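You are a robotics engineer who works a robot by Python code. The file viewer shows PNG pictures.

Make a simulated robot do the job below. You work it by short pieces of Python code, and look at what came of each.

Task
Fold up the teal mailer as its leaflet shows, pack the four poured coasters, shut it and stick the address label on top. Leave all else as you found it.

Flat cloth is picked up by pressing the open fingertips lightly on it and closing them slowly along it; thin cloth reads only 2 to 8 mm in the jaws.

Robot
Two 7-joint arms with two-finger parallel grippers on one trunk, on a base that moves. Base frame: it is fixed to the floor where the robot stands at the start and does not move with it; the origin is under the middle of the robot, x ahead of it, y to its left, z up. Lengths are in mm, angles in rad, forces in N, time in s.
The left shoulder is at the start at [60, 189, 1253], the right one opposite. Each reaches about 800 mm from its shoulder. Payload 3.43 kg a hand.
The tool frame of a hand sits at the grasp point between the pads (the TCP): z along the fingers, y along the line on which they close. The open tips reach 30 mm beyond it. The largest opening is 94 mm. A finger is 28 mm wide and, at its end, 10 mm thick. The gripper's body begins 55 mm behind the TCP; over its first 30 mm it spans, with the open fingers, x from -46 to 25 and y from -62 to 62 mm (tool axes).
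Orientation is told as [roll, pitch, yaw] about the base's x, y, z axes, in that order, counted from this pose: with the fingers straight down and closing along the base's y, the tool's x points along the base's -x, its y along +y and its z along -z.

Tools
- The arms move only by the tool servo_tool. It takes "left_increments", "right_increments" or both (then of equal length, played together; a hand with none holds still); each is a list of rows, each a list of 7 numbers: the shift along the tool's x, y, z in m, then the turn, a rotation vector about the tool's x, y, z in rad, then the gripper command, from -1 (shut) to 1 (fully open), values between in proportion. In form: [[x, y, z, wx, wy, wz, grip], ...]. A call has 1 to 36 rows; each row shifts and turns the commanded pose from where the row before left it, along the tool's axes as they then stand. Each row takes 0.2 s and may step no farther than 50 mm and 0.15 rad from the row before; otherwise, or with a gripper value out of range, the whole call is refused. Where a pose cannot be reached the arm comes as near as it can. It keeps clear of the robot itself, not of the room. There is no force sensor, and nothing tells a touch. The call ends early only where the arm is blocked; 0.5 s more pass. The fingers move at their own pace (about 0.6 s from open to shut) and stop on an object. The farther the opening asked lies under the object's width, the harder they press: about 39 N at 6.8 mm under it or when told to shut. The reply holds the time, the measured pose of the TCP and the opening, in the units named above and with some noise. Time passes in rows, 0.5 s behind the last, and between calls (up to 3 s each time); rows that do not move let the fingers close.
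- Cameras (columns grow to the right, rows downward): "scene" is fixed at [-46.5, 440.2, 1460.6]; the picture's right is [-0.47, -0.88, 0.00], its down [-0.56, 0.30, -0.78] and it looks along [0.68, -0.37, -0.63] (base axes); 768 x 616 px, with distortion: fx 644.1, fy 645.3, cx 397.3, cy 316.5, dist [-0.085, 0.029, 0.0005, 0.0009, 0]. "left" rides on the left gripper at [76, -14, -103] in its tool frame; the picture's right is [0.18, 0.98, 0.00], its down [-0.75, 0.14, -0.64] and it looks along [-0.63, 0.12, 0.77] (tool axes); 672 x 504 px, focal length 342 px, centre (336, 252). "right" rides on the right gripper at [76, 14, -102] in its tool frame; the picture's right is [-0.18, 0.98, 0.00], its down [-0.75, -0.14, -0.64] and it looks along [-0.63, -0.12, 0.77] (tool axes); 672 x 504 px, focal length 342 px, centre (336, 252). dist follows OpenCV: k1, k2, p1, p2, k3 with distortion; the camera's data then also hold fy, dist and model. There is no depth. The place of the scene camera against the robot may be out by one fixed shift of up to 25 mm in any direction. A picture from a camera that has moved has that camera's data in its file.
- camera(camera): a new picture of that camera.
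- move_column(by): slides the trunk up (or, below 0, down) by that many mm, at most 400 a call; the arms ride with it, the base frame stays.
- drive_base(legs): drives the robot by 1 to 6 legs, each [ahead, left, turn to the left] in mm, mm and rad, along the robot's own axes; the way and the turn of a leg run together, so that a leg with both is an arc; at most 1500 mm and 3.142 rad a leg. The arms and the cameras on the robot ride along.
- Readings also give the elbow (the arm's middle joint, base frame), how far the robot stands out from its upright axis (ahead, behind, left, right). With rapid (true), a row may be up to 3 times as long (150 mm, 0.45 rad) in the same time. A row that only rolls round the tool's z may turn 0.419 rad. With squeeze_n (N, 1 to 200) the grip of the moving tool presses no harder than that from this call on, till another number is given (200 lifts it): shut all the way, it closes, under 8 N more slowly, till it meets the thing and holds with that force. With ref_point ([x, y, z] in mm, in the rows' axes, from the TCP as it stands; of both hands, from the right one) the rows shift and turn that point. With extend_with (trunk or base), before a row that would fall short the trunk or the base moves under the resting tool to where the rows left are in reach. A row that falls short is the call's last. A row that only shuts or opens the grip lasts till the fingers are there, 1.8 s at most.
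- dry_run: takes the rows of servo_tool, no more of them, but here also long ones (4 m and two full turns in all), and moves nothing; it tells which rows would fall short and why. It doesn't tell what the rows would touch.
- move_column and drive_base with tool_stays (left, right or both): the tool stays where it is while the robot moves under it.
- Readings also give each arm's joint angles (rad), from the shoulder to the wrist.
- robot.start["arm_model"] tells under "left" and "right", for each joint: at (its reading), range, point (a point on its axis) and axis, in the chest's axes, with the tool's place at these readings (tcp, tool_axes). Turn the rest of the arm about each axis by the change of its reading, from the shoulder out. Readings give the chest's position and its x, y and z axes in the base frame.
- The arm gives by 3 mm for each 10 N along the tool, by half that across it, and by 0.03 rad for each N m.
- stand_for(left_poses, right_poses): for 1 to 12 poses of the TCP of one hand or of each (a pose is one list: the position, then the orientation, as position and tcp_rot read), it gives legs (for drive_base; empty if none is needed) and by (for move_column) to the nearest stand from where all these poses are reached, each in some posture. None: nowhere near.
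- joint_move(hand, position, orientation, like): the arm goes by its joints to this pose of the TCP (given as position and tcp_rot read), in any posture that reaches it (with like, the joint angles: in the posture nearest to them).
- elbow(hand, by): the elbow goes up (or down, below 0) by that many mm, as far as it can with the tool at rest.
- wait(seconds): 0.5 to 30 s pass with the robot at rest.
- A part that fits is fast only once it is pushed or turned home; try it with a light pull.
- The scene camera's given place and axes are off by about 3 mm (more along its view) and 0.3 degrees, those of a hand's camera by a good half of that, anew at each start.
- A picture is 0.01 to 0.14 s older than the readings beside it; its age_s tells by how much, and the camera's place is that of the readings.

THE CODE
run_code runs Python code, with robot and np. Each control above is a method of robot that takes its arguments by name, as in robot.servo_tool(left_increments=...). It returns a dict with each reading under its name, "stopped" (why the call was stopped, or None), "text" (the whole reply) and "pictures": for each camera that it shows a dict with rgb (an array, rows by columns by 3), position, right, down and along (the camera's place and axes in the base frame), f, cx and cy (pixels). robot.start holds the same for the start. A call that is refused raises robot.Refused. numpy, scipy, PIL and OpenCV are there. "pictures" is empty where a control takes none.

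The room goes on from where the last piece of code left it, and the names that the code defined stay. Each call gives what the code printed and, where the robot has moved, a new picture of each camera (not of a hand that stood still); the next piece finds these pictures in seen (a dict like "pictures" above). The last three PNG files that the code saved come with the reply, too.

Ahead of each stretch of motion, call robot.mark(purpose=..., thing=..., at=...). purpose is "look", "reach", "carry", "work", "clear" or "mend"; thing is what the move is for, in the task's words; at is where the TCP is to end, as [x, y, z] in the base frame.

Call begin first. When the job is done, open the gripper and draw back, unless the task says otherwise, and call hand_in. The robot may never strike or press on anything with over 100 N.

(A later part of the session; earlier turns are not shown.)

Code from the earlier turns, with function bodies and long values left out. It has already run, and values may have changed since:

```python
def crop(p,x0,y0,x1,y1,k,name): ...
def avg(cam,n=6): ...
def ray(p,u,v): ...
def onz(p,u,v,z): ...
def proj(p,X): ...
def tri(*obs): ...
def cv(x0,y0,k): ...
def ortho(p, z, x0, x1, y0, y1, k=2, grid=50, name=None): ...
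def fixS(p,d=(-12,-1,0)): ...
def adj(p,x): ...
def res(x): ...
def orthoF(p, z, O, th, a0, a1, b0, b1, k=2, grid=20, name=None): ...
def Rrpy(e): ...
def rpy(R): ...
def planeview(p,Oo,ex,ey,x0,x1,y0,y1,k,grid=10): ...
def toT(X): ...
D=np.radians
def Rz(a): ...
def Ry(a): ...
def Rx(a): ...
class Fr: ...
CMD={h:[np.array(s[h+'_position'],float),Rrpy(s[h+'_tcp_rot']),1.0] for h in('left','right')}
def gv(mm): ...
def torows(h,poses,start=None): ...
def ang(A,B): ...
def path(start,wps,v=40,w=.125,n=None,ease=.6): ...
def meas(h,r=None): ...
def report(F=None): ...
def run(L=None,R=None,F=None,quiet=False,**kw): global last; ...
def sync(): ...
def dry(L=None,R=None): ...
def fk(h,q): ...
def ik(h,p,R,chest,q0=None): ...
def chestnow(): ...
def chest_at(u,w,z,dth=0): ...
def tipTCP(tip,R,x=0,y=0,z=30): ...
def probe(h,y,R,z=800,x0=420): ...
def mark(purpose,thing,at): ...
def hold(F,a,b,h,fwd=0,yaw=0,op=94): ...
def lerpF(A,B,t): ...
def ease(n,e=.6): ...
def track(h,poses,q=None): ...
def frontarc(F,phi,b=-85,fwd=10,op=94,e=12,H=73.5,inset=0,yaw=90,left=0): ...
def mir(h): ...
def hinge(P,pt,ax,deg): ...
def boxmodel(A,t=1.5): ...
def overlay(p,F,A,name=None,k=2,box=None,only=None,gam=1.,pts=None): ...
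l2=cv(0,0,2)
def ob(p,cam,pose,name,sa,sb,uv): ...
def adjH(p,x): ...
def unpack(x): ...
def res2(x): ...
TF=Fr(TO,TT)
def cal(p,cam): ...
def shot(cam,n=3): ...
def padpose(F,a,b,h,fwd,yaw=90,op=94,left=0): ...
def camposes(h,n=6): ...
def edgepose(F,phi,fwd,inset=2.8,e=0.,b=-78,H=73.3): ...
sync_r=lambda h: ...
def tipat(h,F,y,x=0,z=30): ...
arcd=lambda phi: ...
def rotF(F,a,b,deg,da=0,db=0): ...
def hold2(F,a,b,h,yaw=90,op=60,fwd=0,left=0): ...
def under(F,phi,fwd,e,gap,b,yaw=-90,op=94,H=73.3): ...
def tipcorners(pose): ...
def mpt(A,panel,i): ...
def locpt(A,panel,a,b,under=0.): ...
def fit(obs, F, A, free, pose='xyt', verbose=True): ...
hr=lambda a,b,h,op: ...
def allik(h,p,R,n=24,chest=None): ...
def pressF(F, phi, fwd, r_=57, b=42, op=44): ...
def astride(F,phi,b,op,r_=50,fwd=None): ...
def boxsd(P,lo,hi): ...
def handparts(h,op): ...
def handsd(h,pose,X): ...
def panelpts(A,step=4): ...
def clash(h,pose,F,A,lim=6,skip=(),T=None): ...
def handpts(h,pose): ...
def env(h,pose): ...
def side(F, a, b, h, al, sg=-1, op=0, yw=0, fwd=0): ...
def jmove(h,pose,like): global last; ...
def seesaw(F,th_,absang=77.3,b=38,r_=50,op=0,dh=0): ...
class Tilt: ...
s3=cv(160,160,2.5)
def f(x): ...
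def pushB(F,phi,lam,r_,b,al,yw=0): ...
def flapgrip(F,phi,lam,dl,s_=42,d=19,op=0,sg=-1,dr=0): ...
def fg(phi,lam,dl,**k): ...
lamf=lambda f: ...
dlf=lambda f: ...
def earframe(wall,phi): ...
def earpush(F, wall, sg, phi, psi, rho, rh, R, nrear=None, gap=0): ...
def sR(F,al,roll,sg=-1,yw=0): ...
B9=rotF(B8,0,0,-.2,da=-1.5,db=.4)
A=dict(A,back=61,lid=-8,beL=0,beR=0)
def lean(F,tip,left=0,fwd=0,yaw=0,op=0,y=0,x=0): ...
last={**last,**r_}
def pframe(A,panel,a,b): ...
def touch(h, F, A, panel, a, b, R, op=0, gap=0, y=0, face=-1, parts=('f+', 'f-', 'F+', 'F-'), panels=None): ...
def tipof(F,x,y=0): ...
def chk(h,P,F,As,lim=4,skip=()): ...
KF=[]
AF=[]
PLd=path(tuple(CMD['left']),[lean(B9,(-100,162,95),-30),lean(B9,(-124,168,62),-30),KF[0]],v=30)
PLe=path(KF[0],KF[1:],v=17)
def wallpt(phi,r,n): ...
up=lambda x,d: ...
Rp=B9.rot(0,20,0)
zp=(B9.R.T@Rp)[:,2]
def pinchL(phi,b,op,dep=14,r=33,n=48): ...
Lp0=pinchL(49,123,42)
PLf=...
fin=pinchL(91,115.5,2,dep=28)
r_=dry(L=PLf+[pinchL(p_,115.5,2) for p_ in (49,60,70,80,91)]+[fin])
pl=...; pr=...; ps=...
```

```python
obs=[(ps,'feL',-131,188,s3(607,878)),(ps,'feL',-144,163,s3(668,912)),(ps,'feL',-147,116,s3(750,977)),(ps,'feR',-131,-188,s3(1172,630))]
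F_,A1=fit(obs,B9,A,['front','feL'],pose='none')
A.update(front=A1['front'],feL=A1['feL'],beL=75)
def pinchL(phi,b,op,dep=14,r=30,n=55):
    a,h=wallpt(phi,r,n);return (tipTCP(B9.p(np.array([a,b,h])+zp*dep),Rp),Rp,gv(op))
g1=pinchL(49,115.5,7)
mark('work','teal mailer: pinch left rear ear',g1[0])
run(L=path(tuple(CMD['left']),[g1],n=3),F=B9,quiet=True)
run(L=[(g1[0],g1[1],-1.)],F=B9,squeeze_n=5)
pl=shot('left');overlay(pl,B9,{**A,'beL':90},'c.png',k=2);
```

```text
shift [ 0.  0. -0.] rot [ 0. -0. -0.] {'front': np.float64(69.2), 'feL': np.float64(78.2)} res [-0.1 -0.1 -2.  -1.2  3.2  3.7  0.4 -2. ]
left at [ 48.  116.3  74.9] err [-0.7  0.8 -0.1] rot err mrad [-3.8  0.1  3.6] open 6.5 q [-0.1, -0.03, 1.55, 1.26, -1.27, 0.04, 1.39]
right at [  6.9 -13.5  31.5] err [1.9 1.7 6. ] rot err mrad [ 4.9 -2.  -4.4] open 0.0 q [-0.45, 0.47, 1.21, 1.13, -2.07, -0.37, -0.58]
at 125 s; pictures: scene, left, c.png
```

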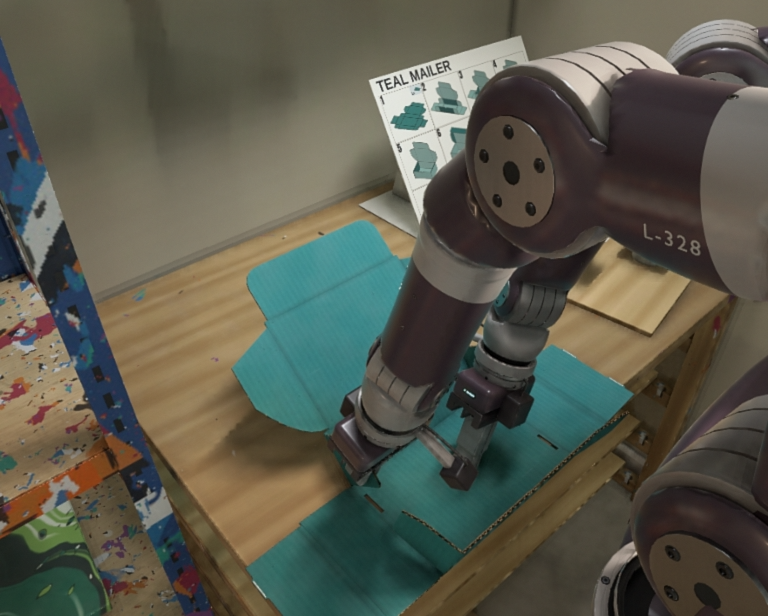

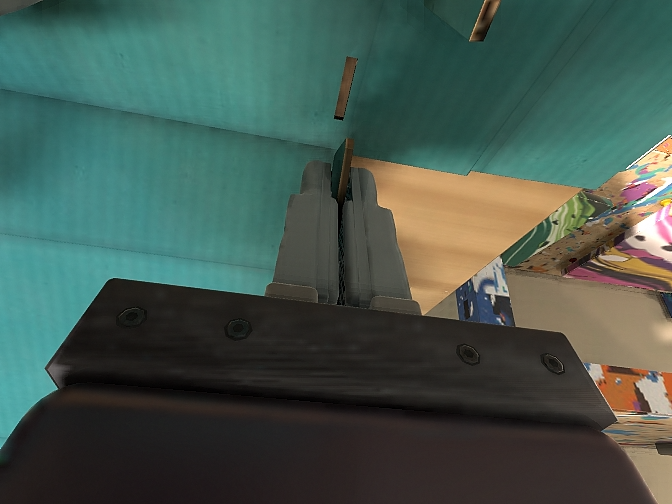

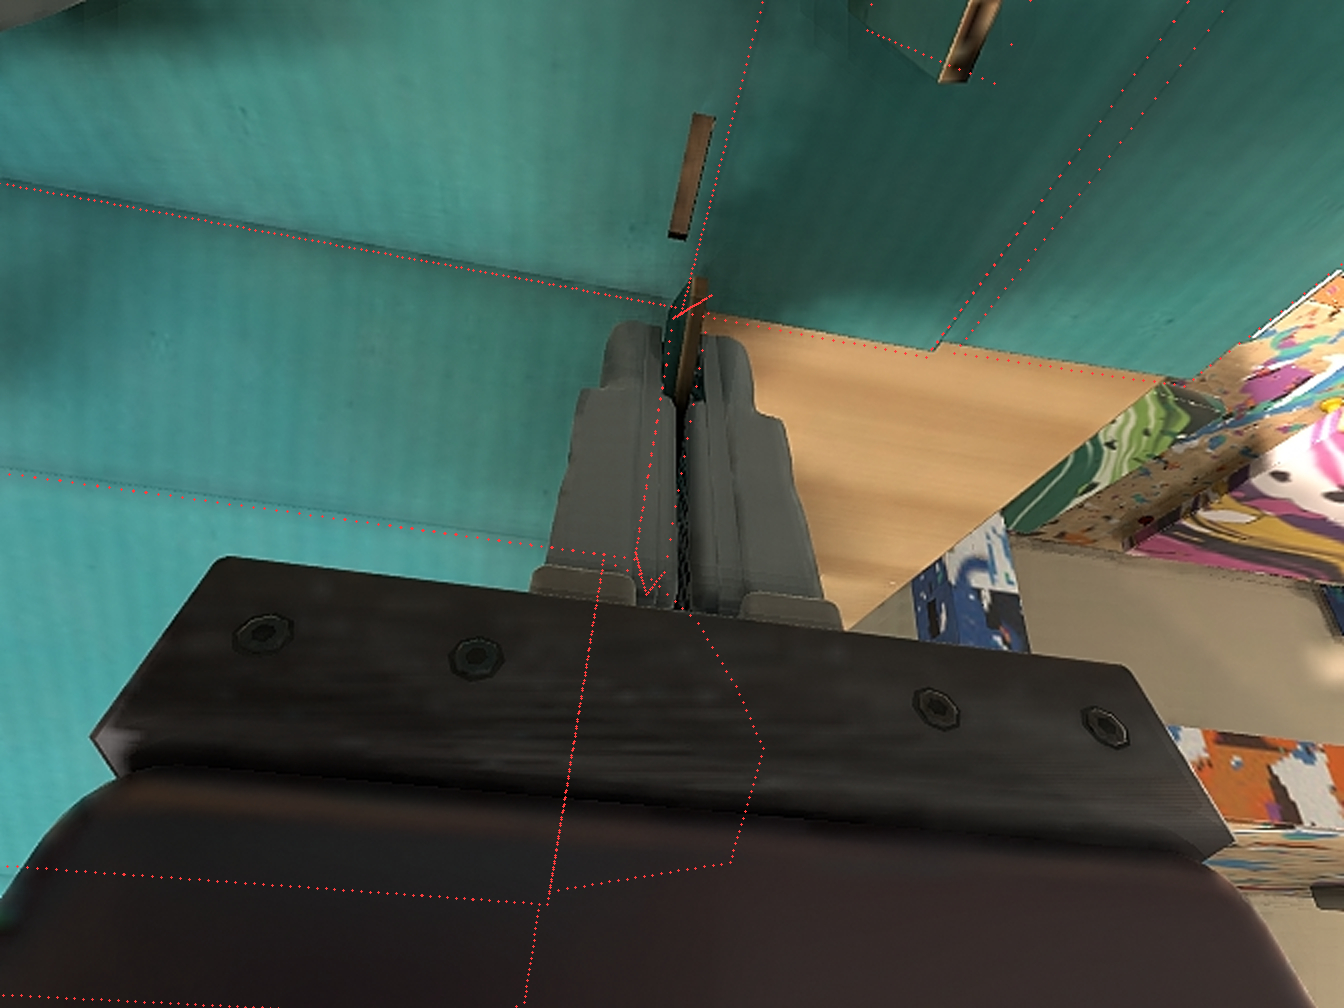

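```python
r_=robot.wait(seconds=0.8);last={**last,**r_};print(r_['text'])
pl=shot('left');overlay(pl,B9,None,'c.png',k=6,box=(280,120,400,320),gam=.7);
```

```text
t: 126.0
left_position: [365.4, 251.4, 875.5]
left_tcp_rot: [-0.002, -0.349, 0.25]
left_opening: 6.5
left_joint angles: [-0.098, -0.028, 1.55, 1.262, -1.274, 0.045, 1.391]
left_elbow: [172.9, 216.5, 1308.1]
right_position: [357.0, 115.5, 832.1]
right_tcp_rot: [-0.354, 0.002, -2.901]
right_opening: 0.0
right_joint angles: [-0.449, 0.466, 1.208, 1.129, -2.072, -0.367, -0.585]
right_elbow: [276.9, -30.1, 1266.7]
trunk travel left (down, up): [-750.0, 240.0]
robot x, y, heading: [-2.7, -1.0, 0.221]
stands out: [478.0, 259.0, 261.0, 276.0]
chest position: [0.7, 1.6, 1177.6]
chest axes: [[0.9753, 0.2208, 0.0], [-0.2208, 0.9753, -0.0007], [-0.0002, 0.0006, 1.0]]
at 126 s; pictures: scene, c.png
```

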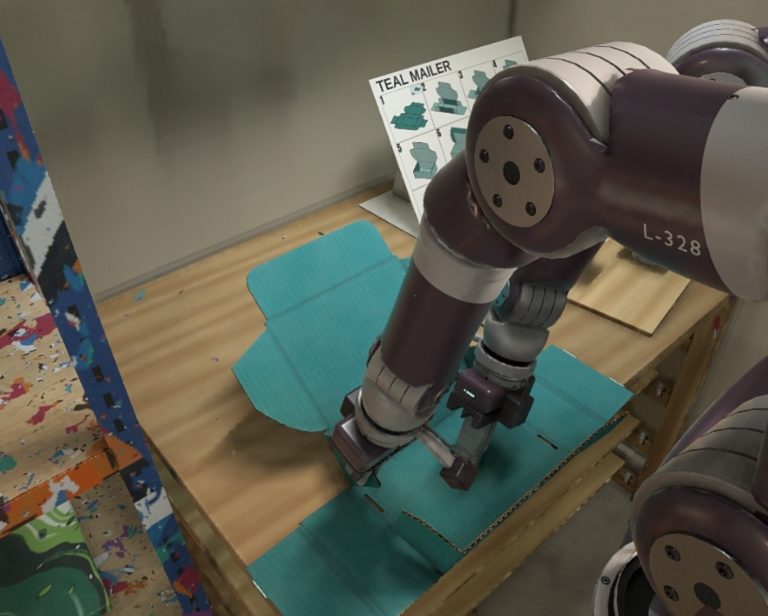

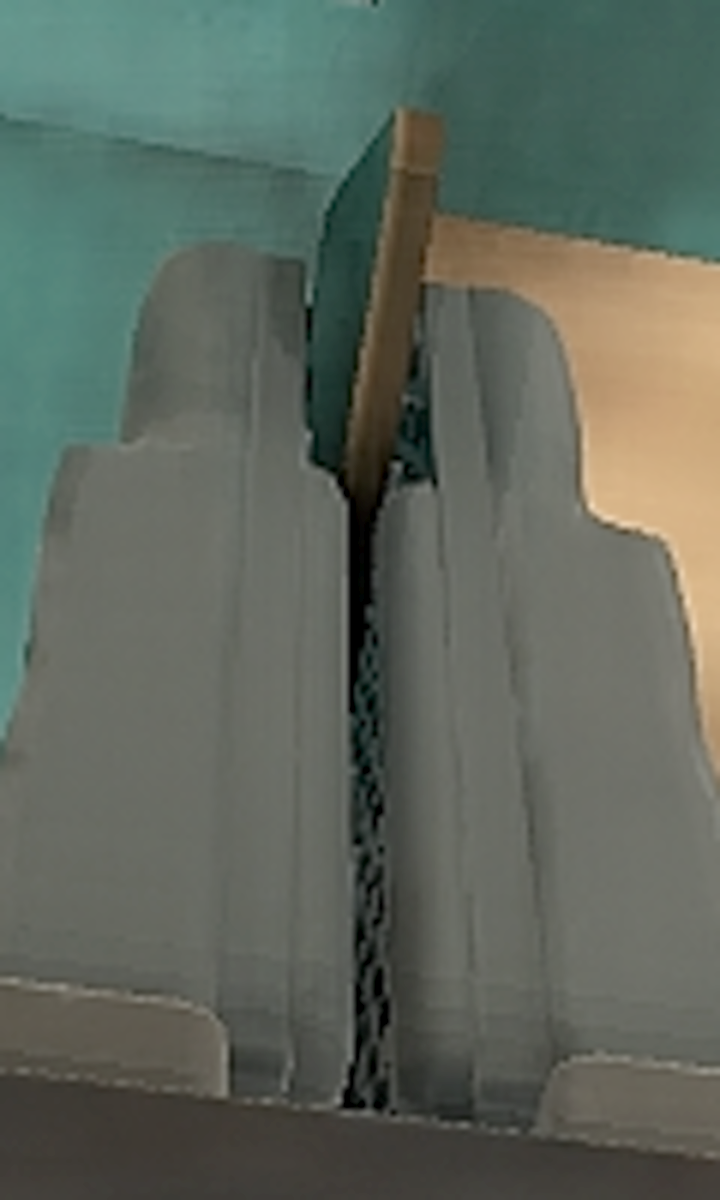

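```python
r_=run(L=[(g1[0],g1[1],-1.)],F=B9,squeeze_n=14);print(r_['t'])
pl=shot('left');overlay(pl,B9,None,'c.png',k=6,box=(280,120,400,320),gam=.7);
```

```text
left at [ 48.  116.3  74.9] err [-0.7  0.8 -0.1] rot err mrad [-1.9  0.1  4.3] open 6.5 q [-0.1, -0.03, 1.55, 1.26, -1.27, 0.04, 1.39]
right at [  6.9 -13.5  31.5] err [1.9 1.7 6. ] rot err mrad [ 4.9 -2.  -4.4] open 0.0 q [-0.45, 0.47, 1.21, 1.13, -2.07, -0.37, -0.58]
126.3
at 126 s; pictures: scene, c.png
```

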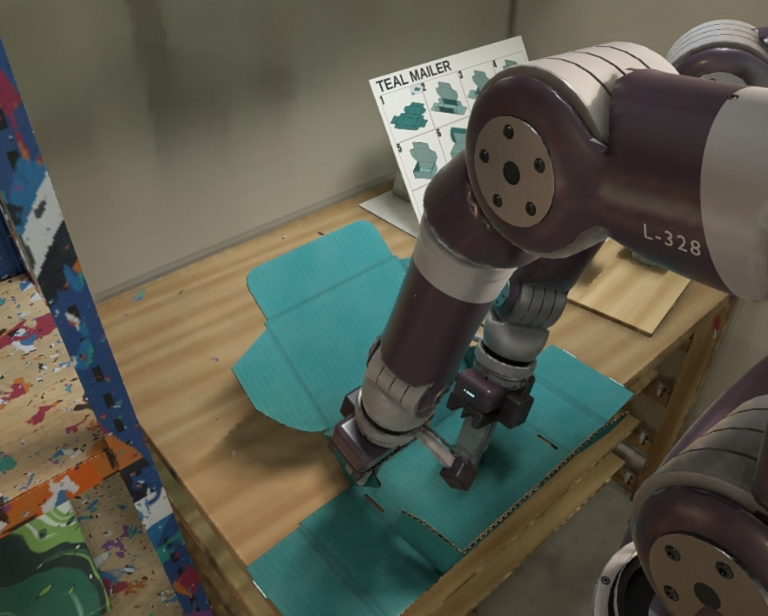

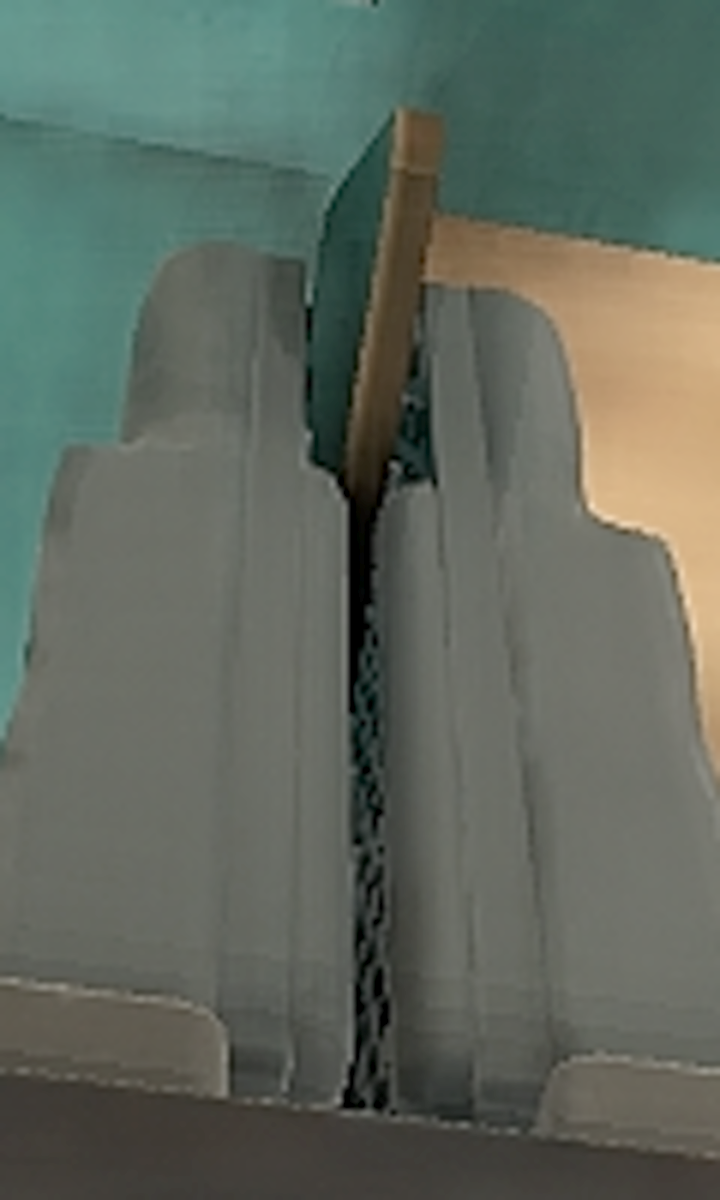

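```python
A.update(front=70.5,feL=79,beL=90)
def holdL(f,hh,nt=63,yaw=10):
    R=B9.rot(yaw,f);c=np.array([76-nt*np.cos(D(yaw)),115.5-nt*np.sin(D(yaw)),hh]);return (tipTCP(B9.p(c),R,x=13),R,-1.)
sh=lambda x:(x[0],x[1],-1.)
phis=[52,58,65,72,79,85]
PL1=[sh(pinchL(p_,115.5,0)) for p_ in phis]
PL1+=path(PL1[-1],[holdL(17,9,nt=64,yaw=8),holdL(15,-1.5)],n=4)
As=[{**A,'back':p_,'lid':-11+9*(p_-49)/42} for p_ in phis]+[{**A,'back':90,'lid':-2,'beL':q} for q in (92,96,99,100)]
chk('left',PL1,B9,As,skip=('beL','floor','outL'),lim=8)
Rw=lambda a,b,h,lf=25,fw=0:lean(B9,(a,b,h),lf,fw,-180)
PR1=[tuple(CMD['right'])]*3+path(tuple(CMD['right']),[Rw(-3,-9,28,20),Rw(-45,-40,92,21),Rw(-108,-82,95,24),Rw(-126,-98,52)],v=36)
As+= [As[-1]]*(len(PR1)-len(As))
chk('right',PR1,B9,As,skip=('floor',),lim=8)
dry(L=PL1,R=PR1);
for f in (26,28,30):
    for ph in (82,85,88,91): print(f,ph,clash('left',holdL(f,1.5),B9,{**A,'back':91,'lid':-2,'beL':100,'front':ph},lim=5,skip=('beL','floor','outL')))
```

```text
[ 56. 115.  46.] op 0 [] (40, 439, 215)
[ 50. 115.  43.] op 0 [] (37, 440, 220)
[ 44. 115.  38.] op 0 [] (33, 441, 225)
[ 38. 115.  34.] op 0 [] (28, 442, 230)
[ 33. 115.  28.] op 0 [] (23, 443, 235)
[ 29. 115.  23.] op 0 [] (17, 443, 238)
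[ 28. 114.  22.] op 0 [] (17, 442, 240)
[ 26. 110.  18.] op 0 [] (13, 439, 242)
[ 25. 108.   9.] op 0 [('palm', 'feL', 6)] (4, 437, 241)
[ 26. 107.   2.] op 0 [('palm', 'feL', 3)] (-2, 436, 239)
[ 5. -5. -3.] op 0 [] (-6, 280, 335)
[ 5. -5. -3.] op 0 [] (-6, 280, 335)
[ 5. -5. -3.] op 0 [] (-6, 280, 335)
[ 2. -6. 12.] op 0 [] (8, 282, 338)
[ -8. -12.  40.] op 0 [] (36, 287, 348)
[-26. -26.  77.] op 0 [] (73, 291, 371)
[-49. -43.  92.] op 0 [] (88, 286, 400)
[-83. -65.  94.] op 0 [] (177, 278, 441)
[-110.  -84.   94.] op 0 [] (191, 274, 475)
[-122.  -94.   70.] op 0 [('f+', 'front', 8), ('f-', 'front', 8)] (167, 264, 491)
[-126.  -98.   52.] op 0 [] (148, 257, 497)
every row is in reach
26 82 [('palm', 'feL', -1)]
26 85 [('palm', 'feL', -1)]
26 88 [('palm', 'feL', 0)]
26 91 [('palm', 'feL', 2)]
28 82 [('palm', 'feL', -3)]
28 85 [('palm', 'feL', -2)]
28 88 [('palm', 'feL', 0)]
28 91 [('palm', 'feL', 1)]
30 82 [('palm', 'feL', -5)]
30 85 [('palm', 'feL', -4)]
30 88 [('palm', 'feL', -2)]
30 91 [('palm', 'feL', 0)]
at 126 s; pictures: scene
```

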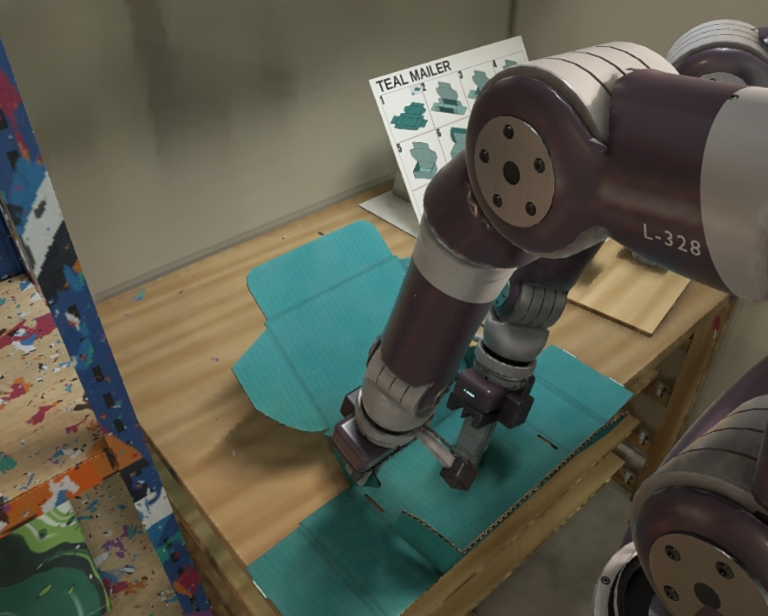

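```python
mark('work','teal mailer: hold back wall upright by its ear',PL1[-1][0])
run(L=PL1,R=PR1,F=B9,squeeze_n=8)
A.update(back=90,lid=-2,beL=100)
pr=shot('right');pl=shot('left');ps=shot('scene')
overlay(pr,B9,A,'b.png',k=2);overlay(pl,B9,A,'c.png',k=2);overlay(ps,B9,A,'a.png',k=2.5,box=(160,160,640,616));
```

```text
left at [ 16.8 106.5  39.8] err [-1.8 -0.4  9. ] rot err mrad [  7.9 -19.2   0.6] open 6.2 q [-0.14, 0.11, 1.5, 1.3, -2.38, 0.08, 2.72]
right at [-125.4 -112.3   78.2] err [ 0.6 -1.6 -1. ] rot err mrad [-0.3 -2.  -3.4] open 0.0 q [-0.18, -0.21, 1.58, 1.68, -1.6, -0.43, -1.36]
at 130 s; pictures: scene, right, left, b.png, c.png, a.png
```

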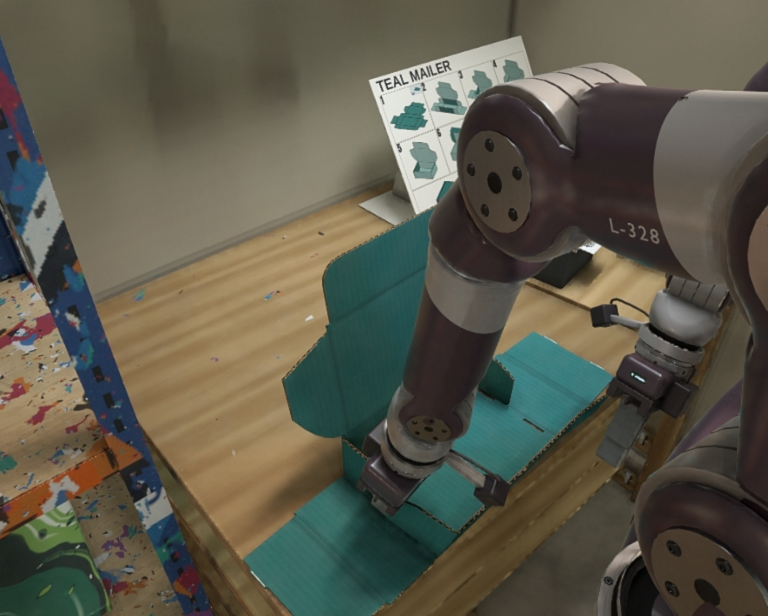

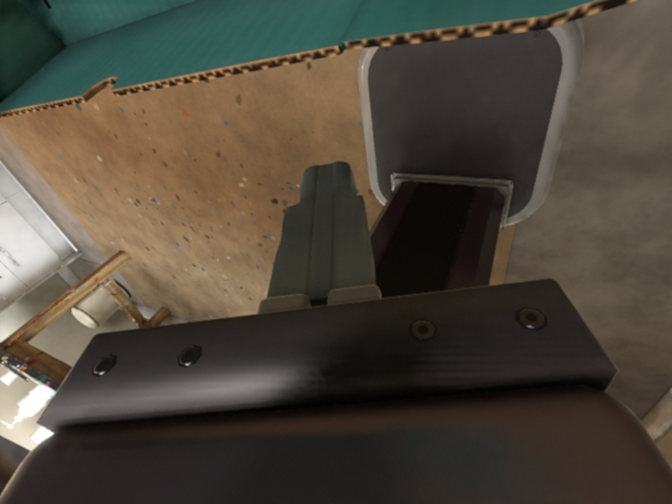

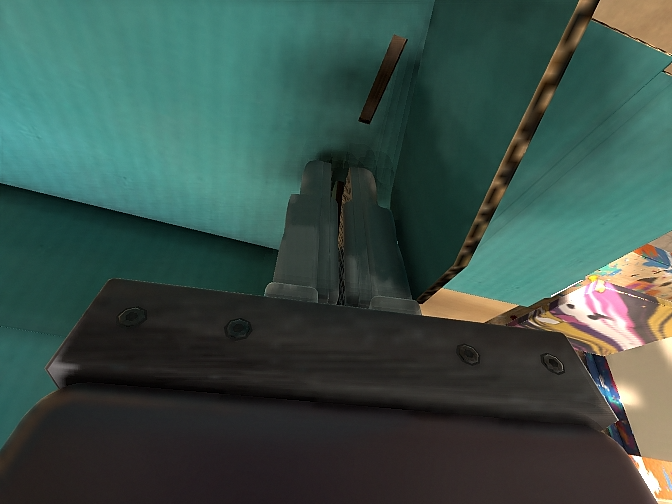

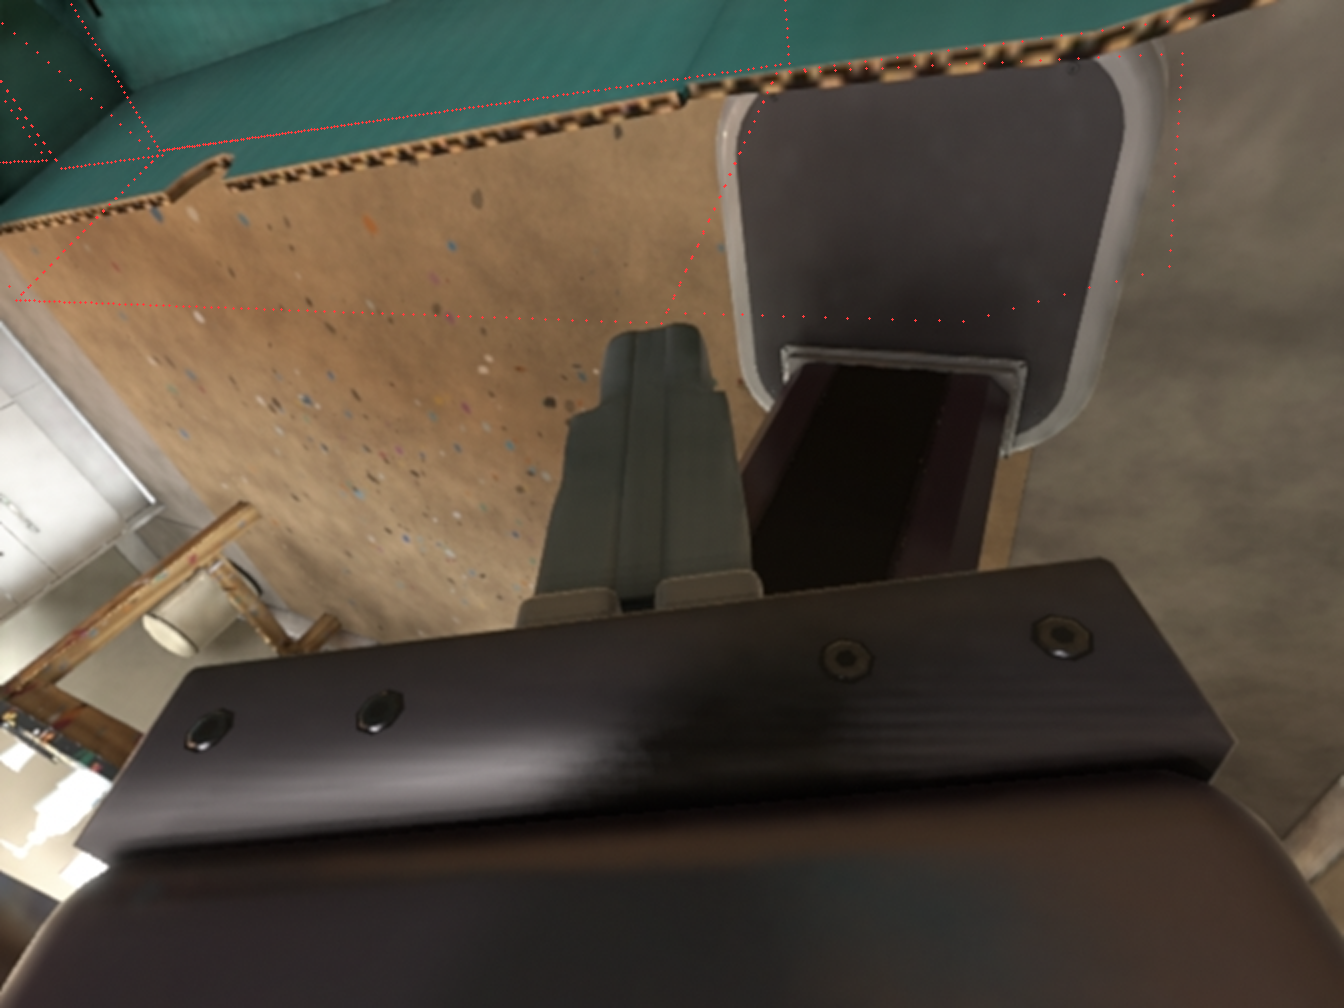

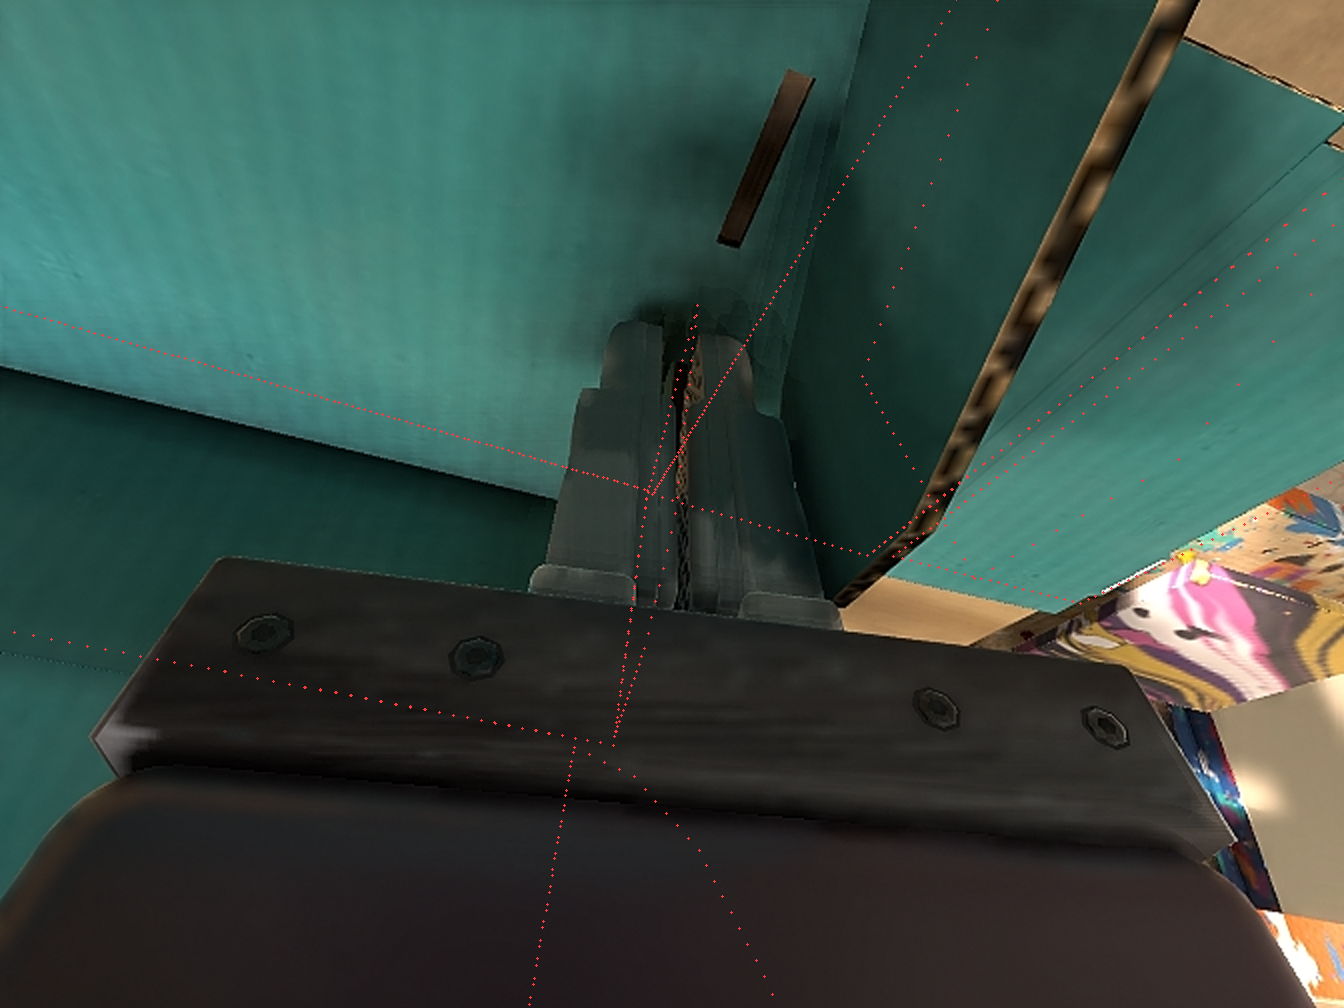

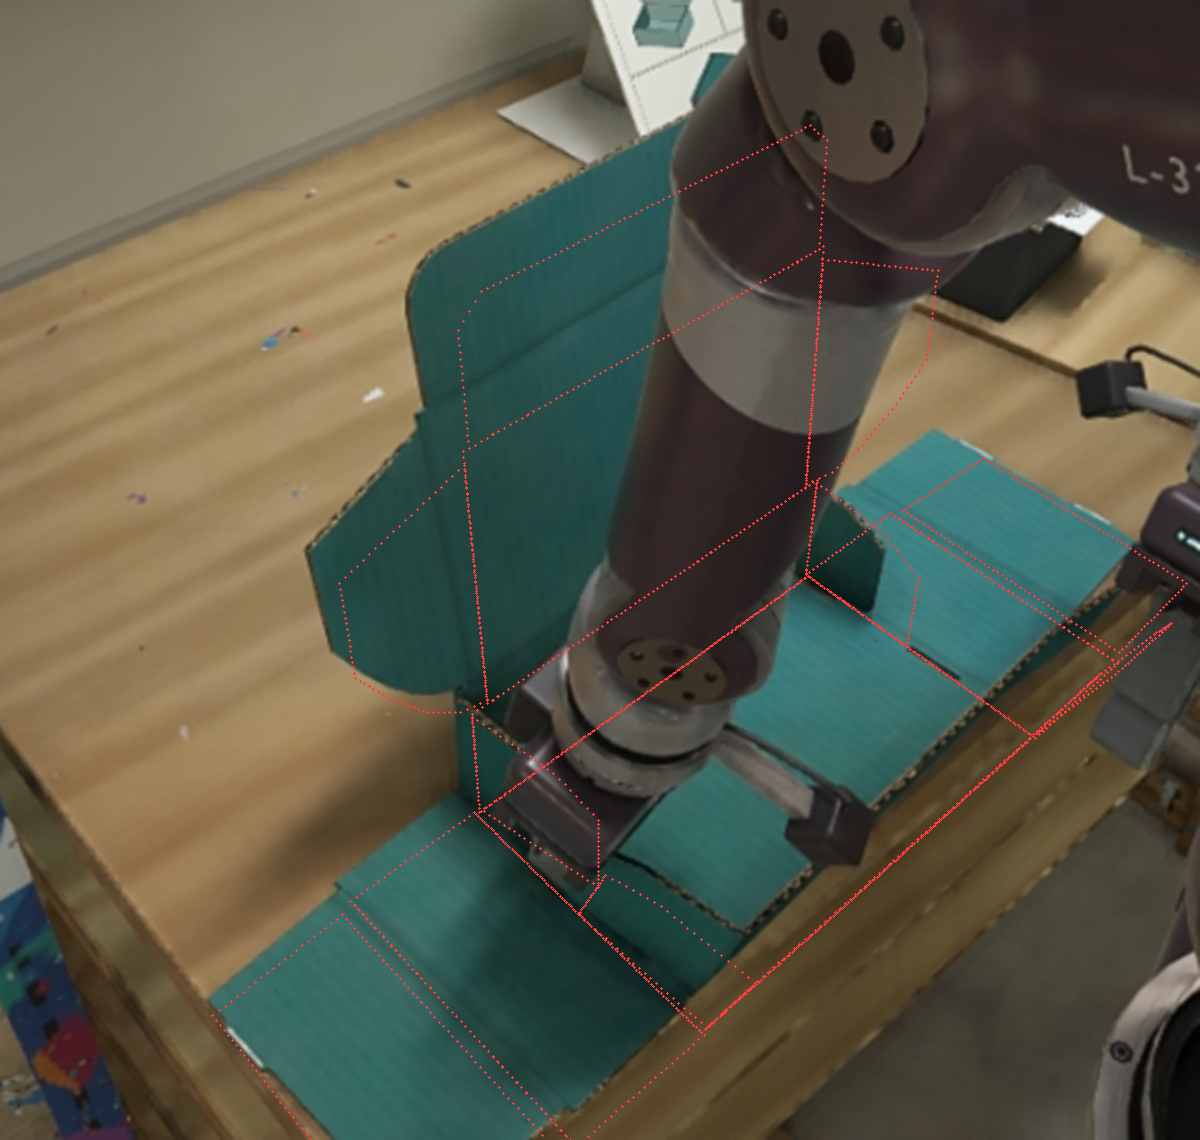

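```python
obs=[(ps,'inL',70.5,269.5,s3(210,1000)),(ps,'outL',77.5,191,s3(335,885)),(ps,'inR',70.5,-269.5,s3(935,429)),(ps,'floor',76,118,s3(462,795)),
(ps,'back',149,116,s3(457,693)),(ps,'dustL',268,171,s3(307,549)),(ps,'dustL',214,171,s3(331,651)),(ps,'beR',131,-188,s3(885,548)),(ps,'beR',80,-188,s3(872,612)),
(ps,'front',-149.5,116,s3(748,932)),(ps,'outL',-77.5,191,s3(572,1112)),(ps,'floor',-53,-111.5,s3(960,679)),(ps,'floor',-27,-111.5,s3(908,647)),
(pl,'floor',-53,111.5,l2(802,73)),(pl,'floor',-27,111.5,l2(729,244)),(pl,'outL',-77.5,191,l2(1342,110)),(pl,'inL',70.5,269.5,l2(1058,613)),(pl,'feL',-144,163,l2(935,520)),
(pr,'front',-149.5,-116,l2(683,98)),(pr,'floor',-76,116,l2(132,92))]
B10,A1=fit(obs,B9,A,['back','lid','front','feL','beR'],pose='xyt')
print(TF.inv(B10.p(0,0,0)),np.degrees(B10.th-TF.th))
overlay(pr,B10,A1,'b.png',k=2);overlay(pl,B10,A1,'c.png',k=2);overlay(ps,B10,A1,'a.png',k=2.5,box=(160,160,640,616));
for b in (-270,-118,118,270): print(b,TF.inv(B10.p(-74,b,0)).round(1))
print('tip',tipat('left',B10,0,13),tipat('left',B10,0,0),clash('left',(*meas('left'),gv(6)),B10,A1,lim=8))
```

```text
shift [22.9 -5.8 -0. ] rot [-0.  -0.   3.3] {'back': np.float64(92.1), 'lid': np.float64(-11.0), 'front': np.float64(72.9), 'feL': np.float64(77.4), 'beR': np.float64(89.7)} res [-1.   0.3  1.2 -1.2 -0.4 -0.9 -1.7 -1.1 -0.5  0.6 -1.   0.7  0.4  0.7
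 -0.  -0.6 -0.3  0.1 -2.4 -0.7  1.5 -1.3 -2.9 -1.5  1.7  0.9 -5.7  8.9
  1.2 -6.7  1.9  0.6  0.1 -1.5 -0.1  8.7  1.2  0.7  8.2  1.5]
[  71.8 -273.8    0. ] 4.52759766768981
-270 [  19.3 -548.8    0. ]
-118 [   7.3 -397.3    0. ]
118 [ -11.3 -162.     0. ]
270 [-23.3 -10.5   0. ]
tip [ -3.8 110.6   7.4] [  8.6 112.1  11. ] [('f+', 'floor', 6), ('f-', 'floor', 7), ('f+', 'feL', 8), ('F+', 'feL', 3), ('palm', 'feL', 7), ('f-', 'beL', -5), ('F-', 'beL', -7), ('f+', 'outL', 5)]
at 130 s; pictures: b.png, c.png, a.png
```

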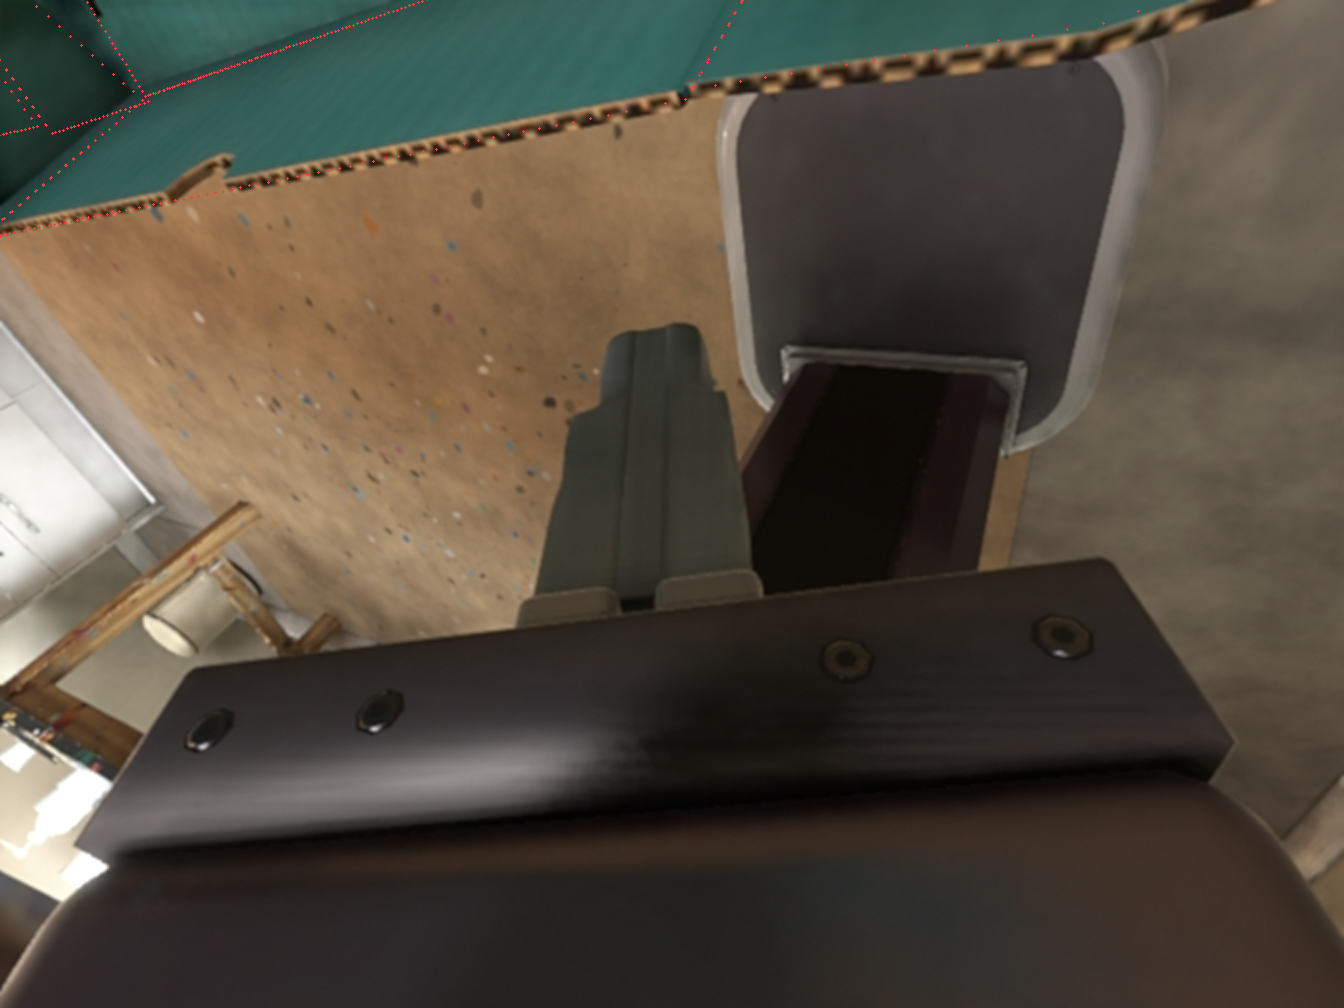

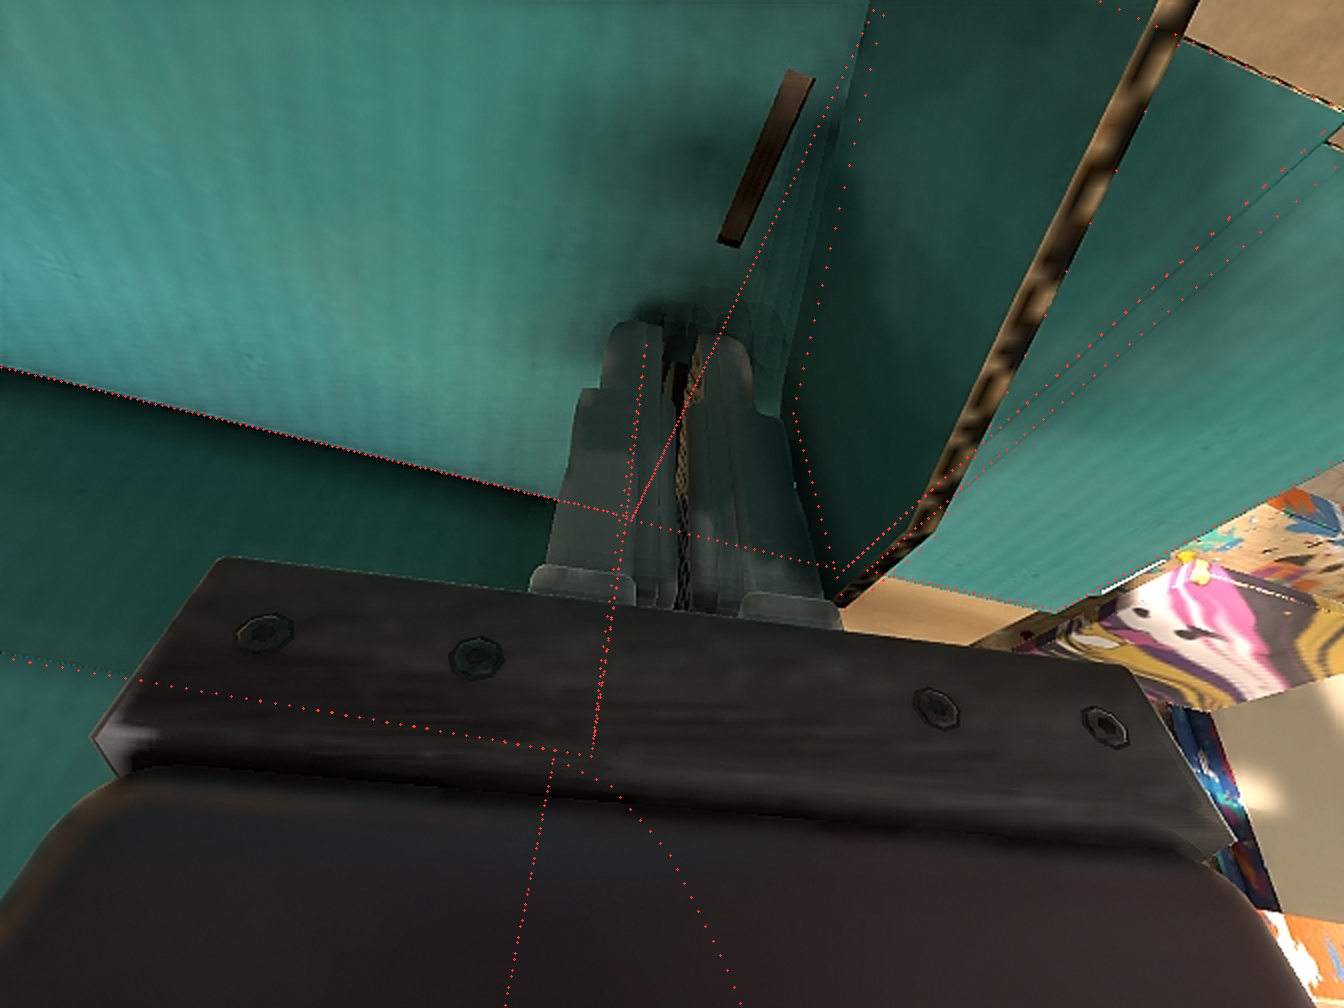

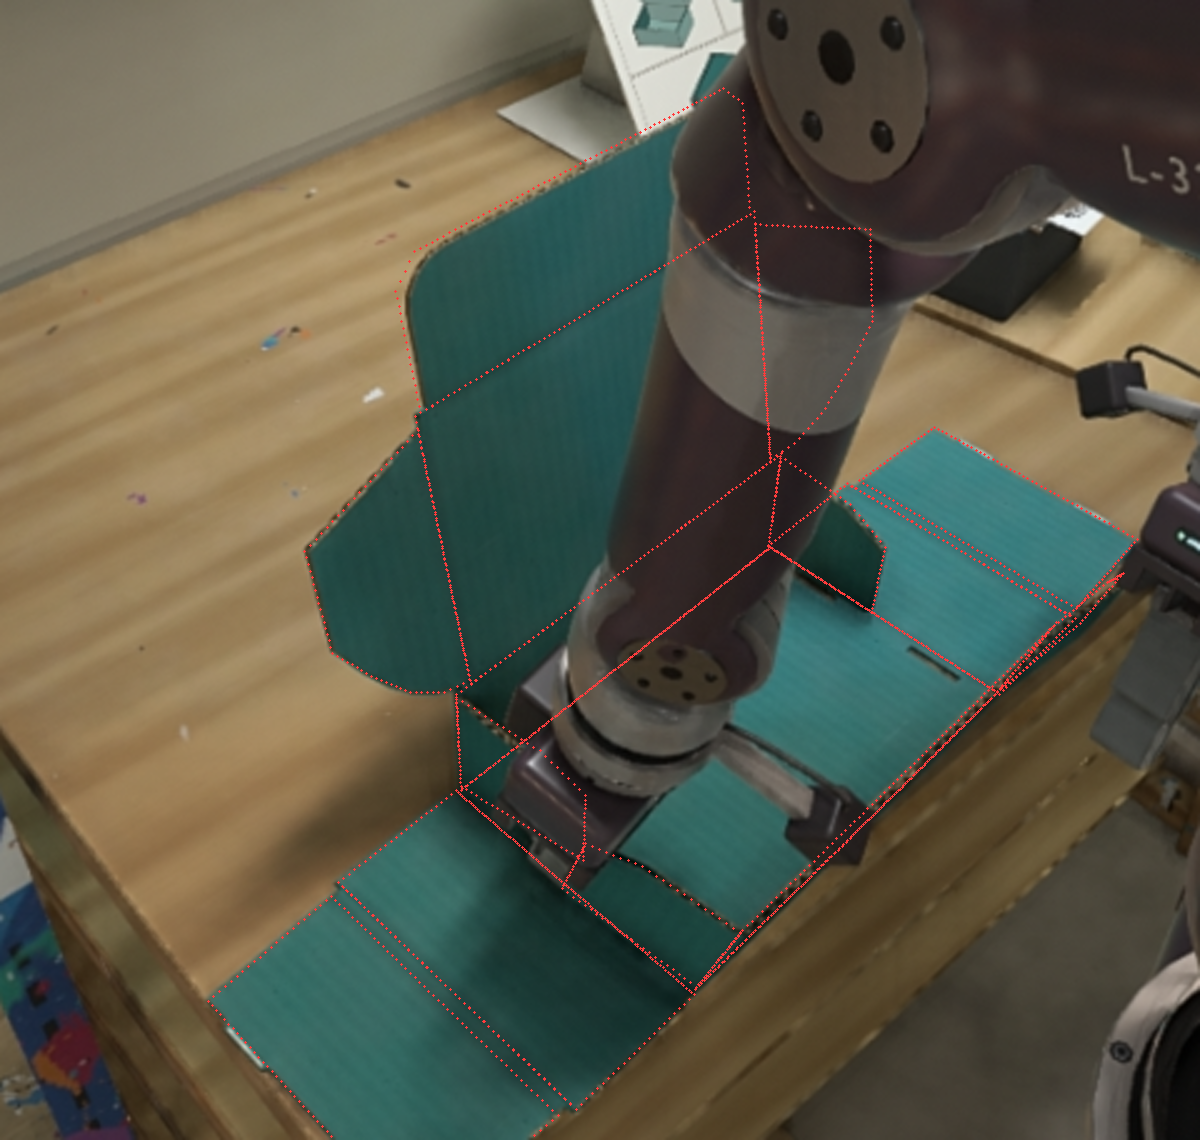

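```python
A.update(back=92,lid=-11,front=73,feL=77.5,beR=90,beL=93)
def rotabout(F,a,b,deg):
    c=F.p(a,b,0);o=c+Rz(D(deg))@(F.p(0,0,0)-c);return Fr(o,F.th+D(deg))
B11=rotabout(B10,76,116,-6.5)
for b in (-270,-118,118,270): print(b,TF.inv(B11.p(-70.5,b,0)).round(1))
Rw=lambda F,a,b,h,lf=25,fw=0,op=0:lean(F,(a,b,h),lf,fw,-180,op)
PR2=path(tuple(CMD['right']),[Rw(B10,-128,-88,94,21),Rw(B10,-66,-94,94,17),Rw(B10,-54,-95,45,15),Rw(B10,-56,-95,9,15)],v=36)
PR3=path(PR2[-1],[Rw(B10,-62,-95,8,15),Rw(B11,-63,-95,8,15)],v=9)
chk('right',PR2,B10,A,lim=6);chk('right',PR3[-1:],B11,A,lim=6)
L0=tuple(CMD['left']);PL2=path(L0,[up(L0,6.5)],n=3)
r_=dry(L=PL2,R=PR2+PR3)
if 'every row' in r_['text']:
    mark('mend','teal mailer: pull its right side back over the table edge',PR3[-1][0])
    run(L=PL2,R=PR2+PR3,F=B11)
    pr=shot('right');pl=shot('left');ps=shot('scene')
    overlay(pr,B11,A,'b.png',k=2);overlay(pl,B11,A,'c.png',k=2);overlay(ps,B11,A,'a.png',k=2.5,box=(160,160,640,616));
```

```text
-270 [ -21.3 -532.9    0. ]
-118 [ -16.1 -381.     0. ]
118 [  -7.9 -145.1    0. ]
270 [-2.7  6.8  0. ]
[-148.  -85.   70.] op 0 [] (167, 261, 492)
[-132.  -87.   93.] op 0 [] (194, 265, 477)
[-95. -91.  94.] op 0 [] (117, 252, 455)
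[-64. -94.  93.] op 0 [] (90, 245, 434)
[-54. -95.  54.] op 0 [] (51, 228, 426)
[-54. -95.  24.] op 0 [] (21, 220, 426)
[-56. -95.   9.] op 0 [('f+', 'floor', 5)] (6, 216, 427)
[-63. -95.   8.] op 0 [('f+', 'floor', 4), ('f+', 'front', 1), ('f-', 'front', 2)] (5, 233, 433)
every row is in reach
left at [  4.2 103.2  39.1] err [ 1.3 -1.1  1.8] rot err mrad [ 6.1 -7.  -2.4] open 6.2 q [-0.14, 0.13, 1.52, 1.27, -2.31, 0.06, 2.63]
right at [ -63.3 -102.6   36.1] err [-0.3  0.2 -0.9] rot err mrad [ 0.2 -4.  -3.4] open 0.0 q [-0.34, 0.25, 1.34, 1.45, -1.59, -0.24, -1.17]
at 134 s; pictures: scene, right, b.png, c.png, a.png
```

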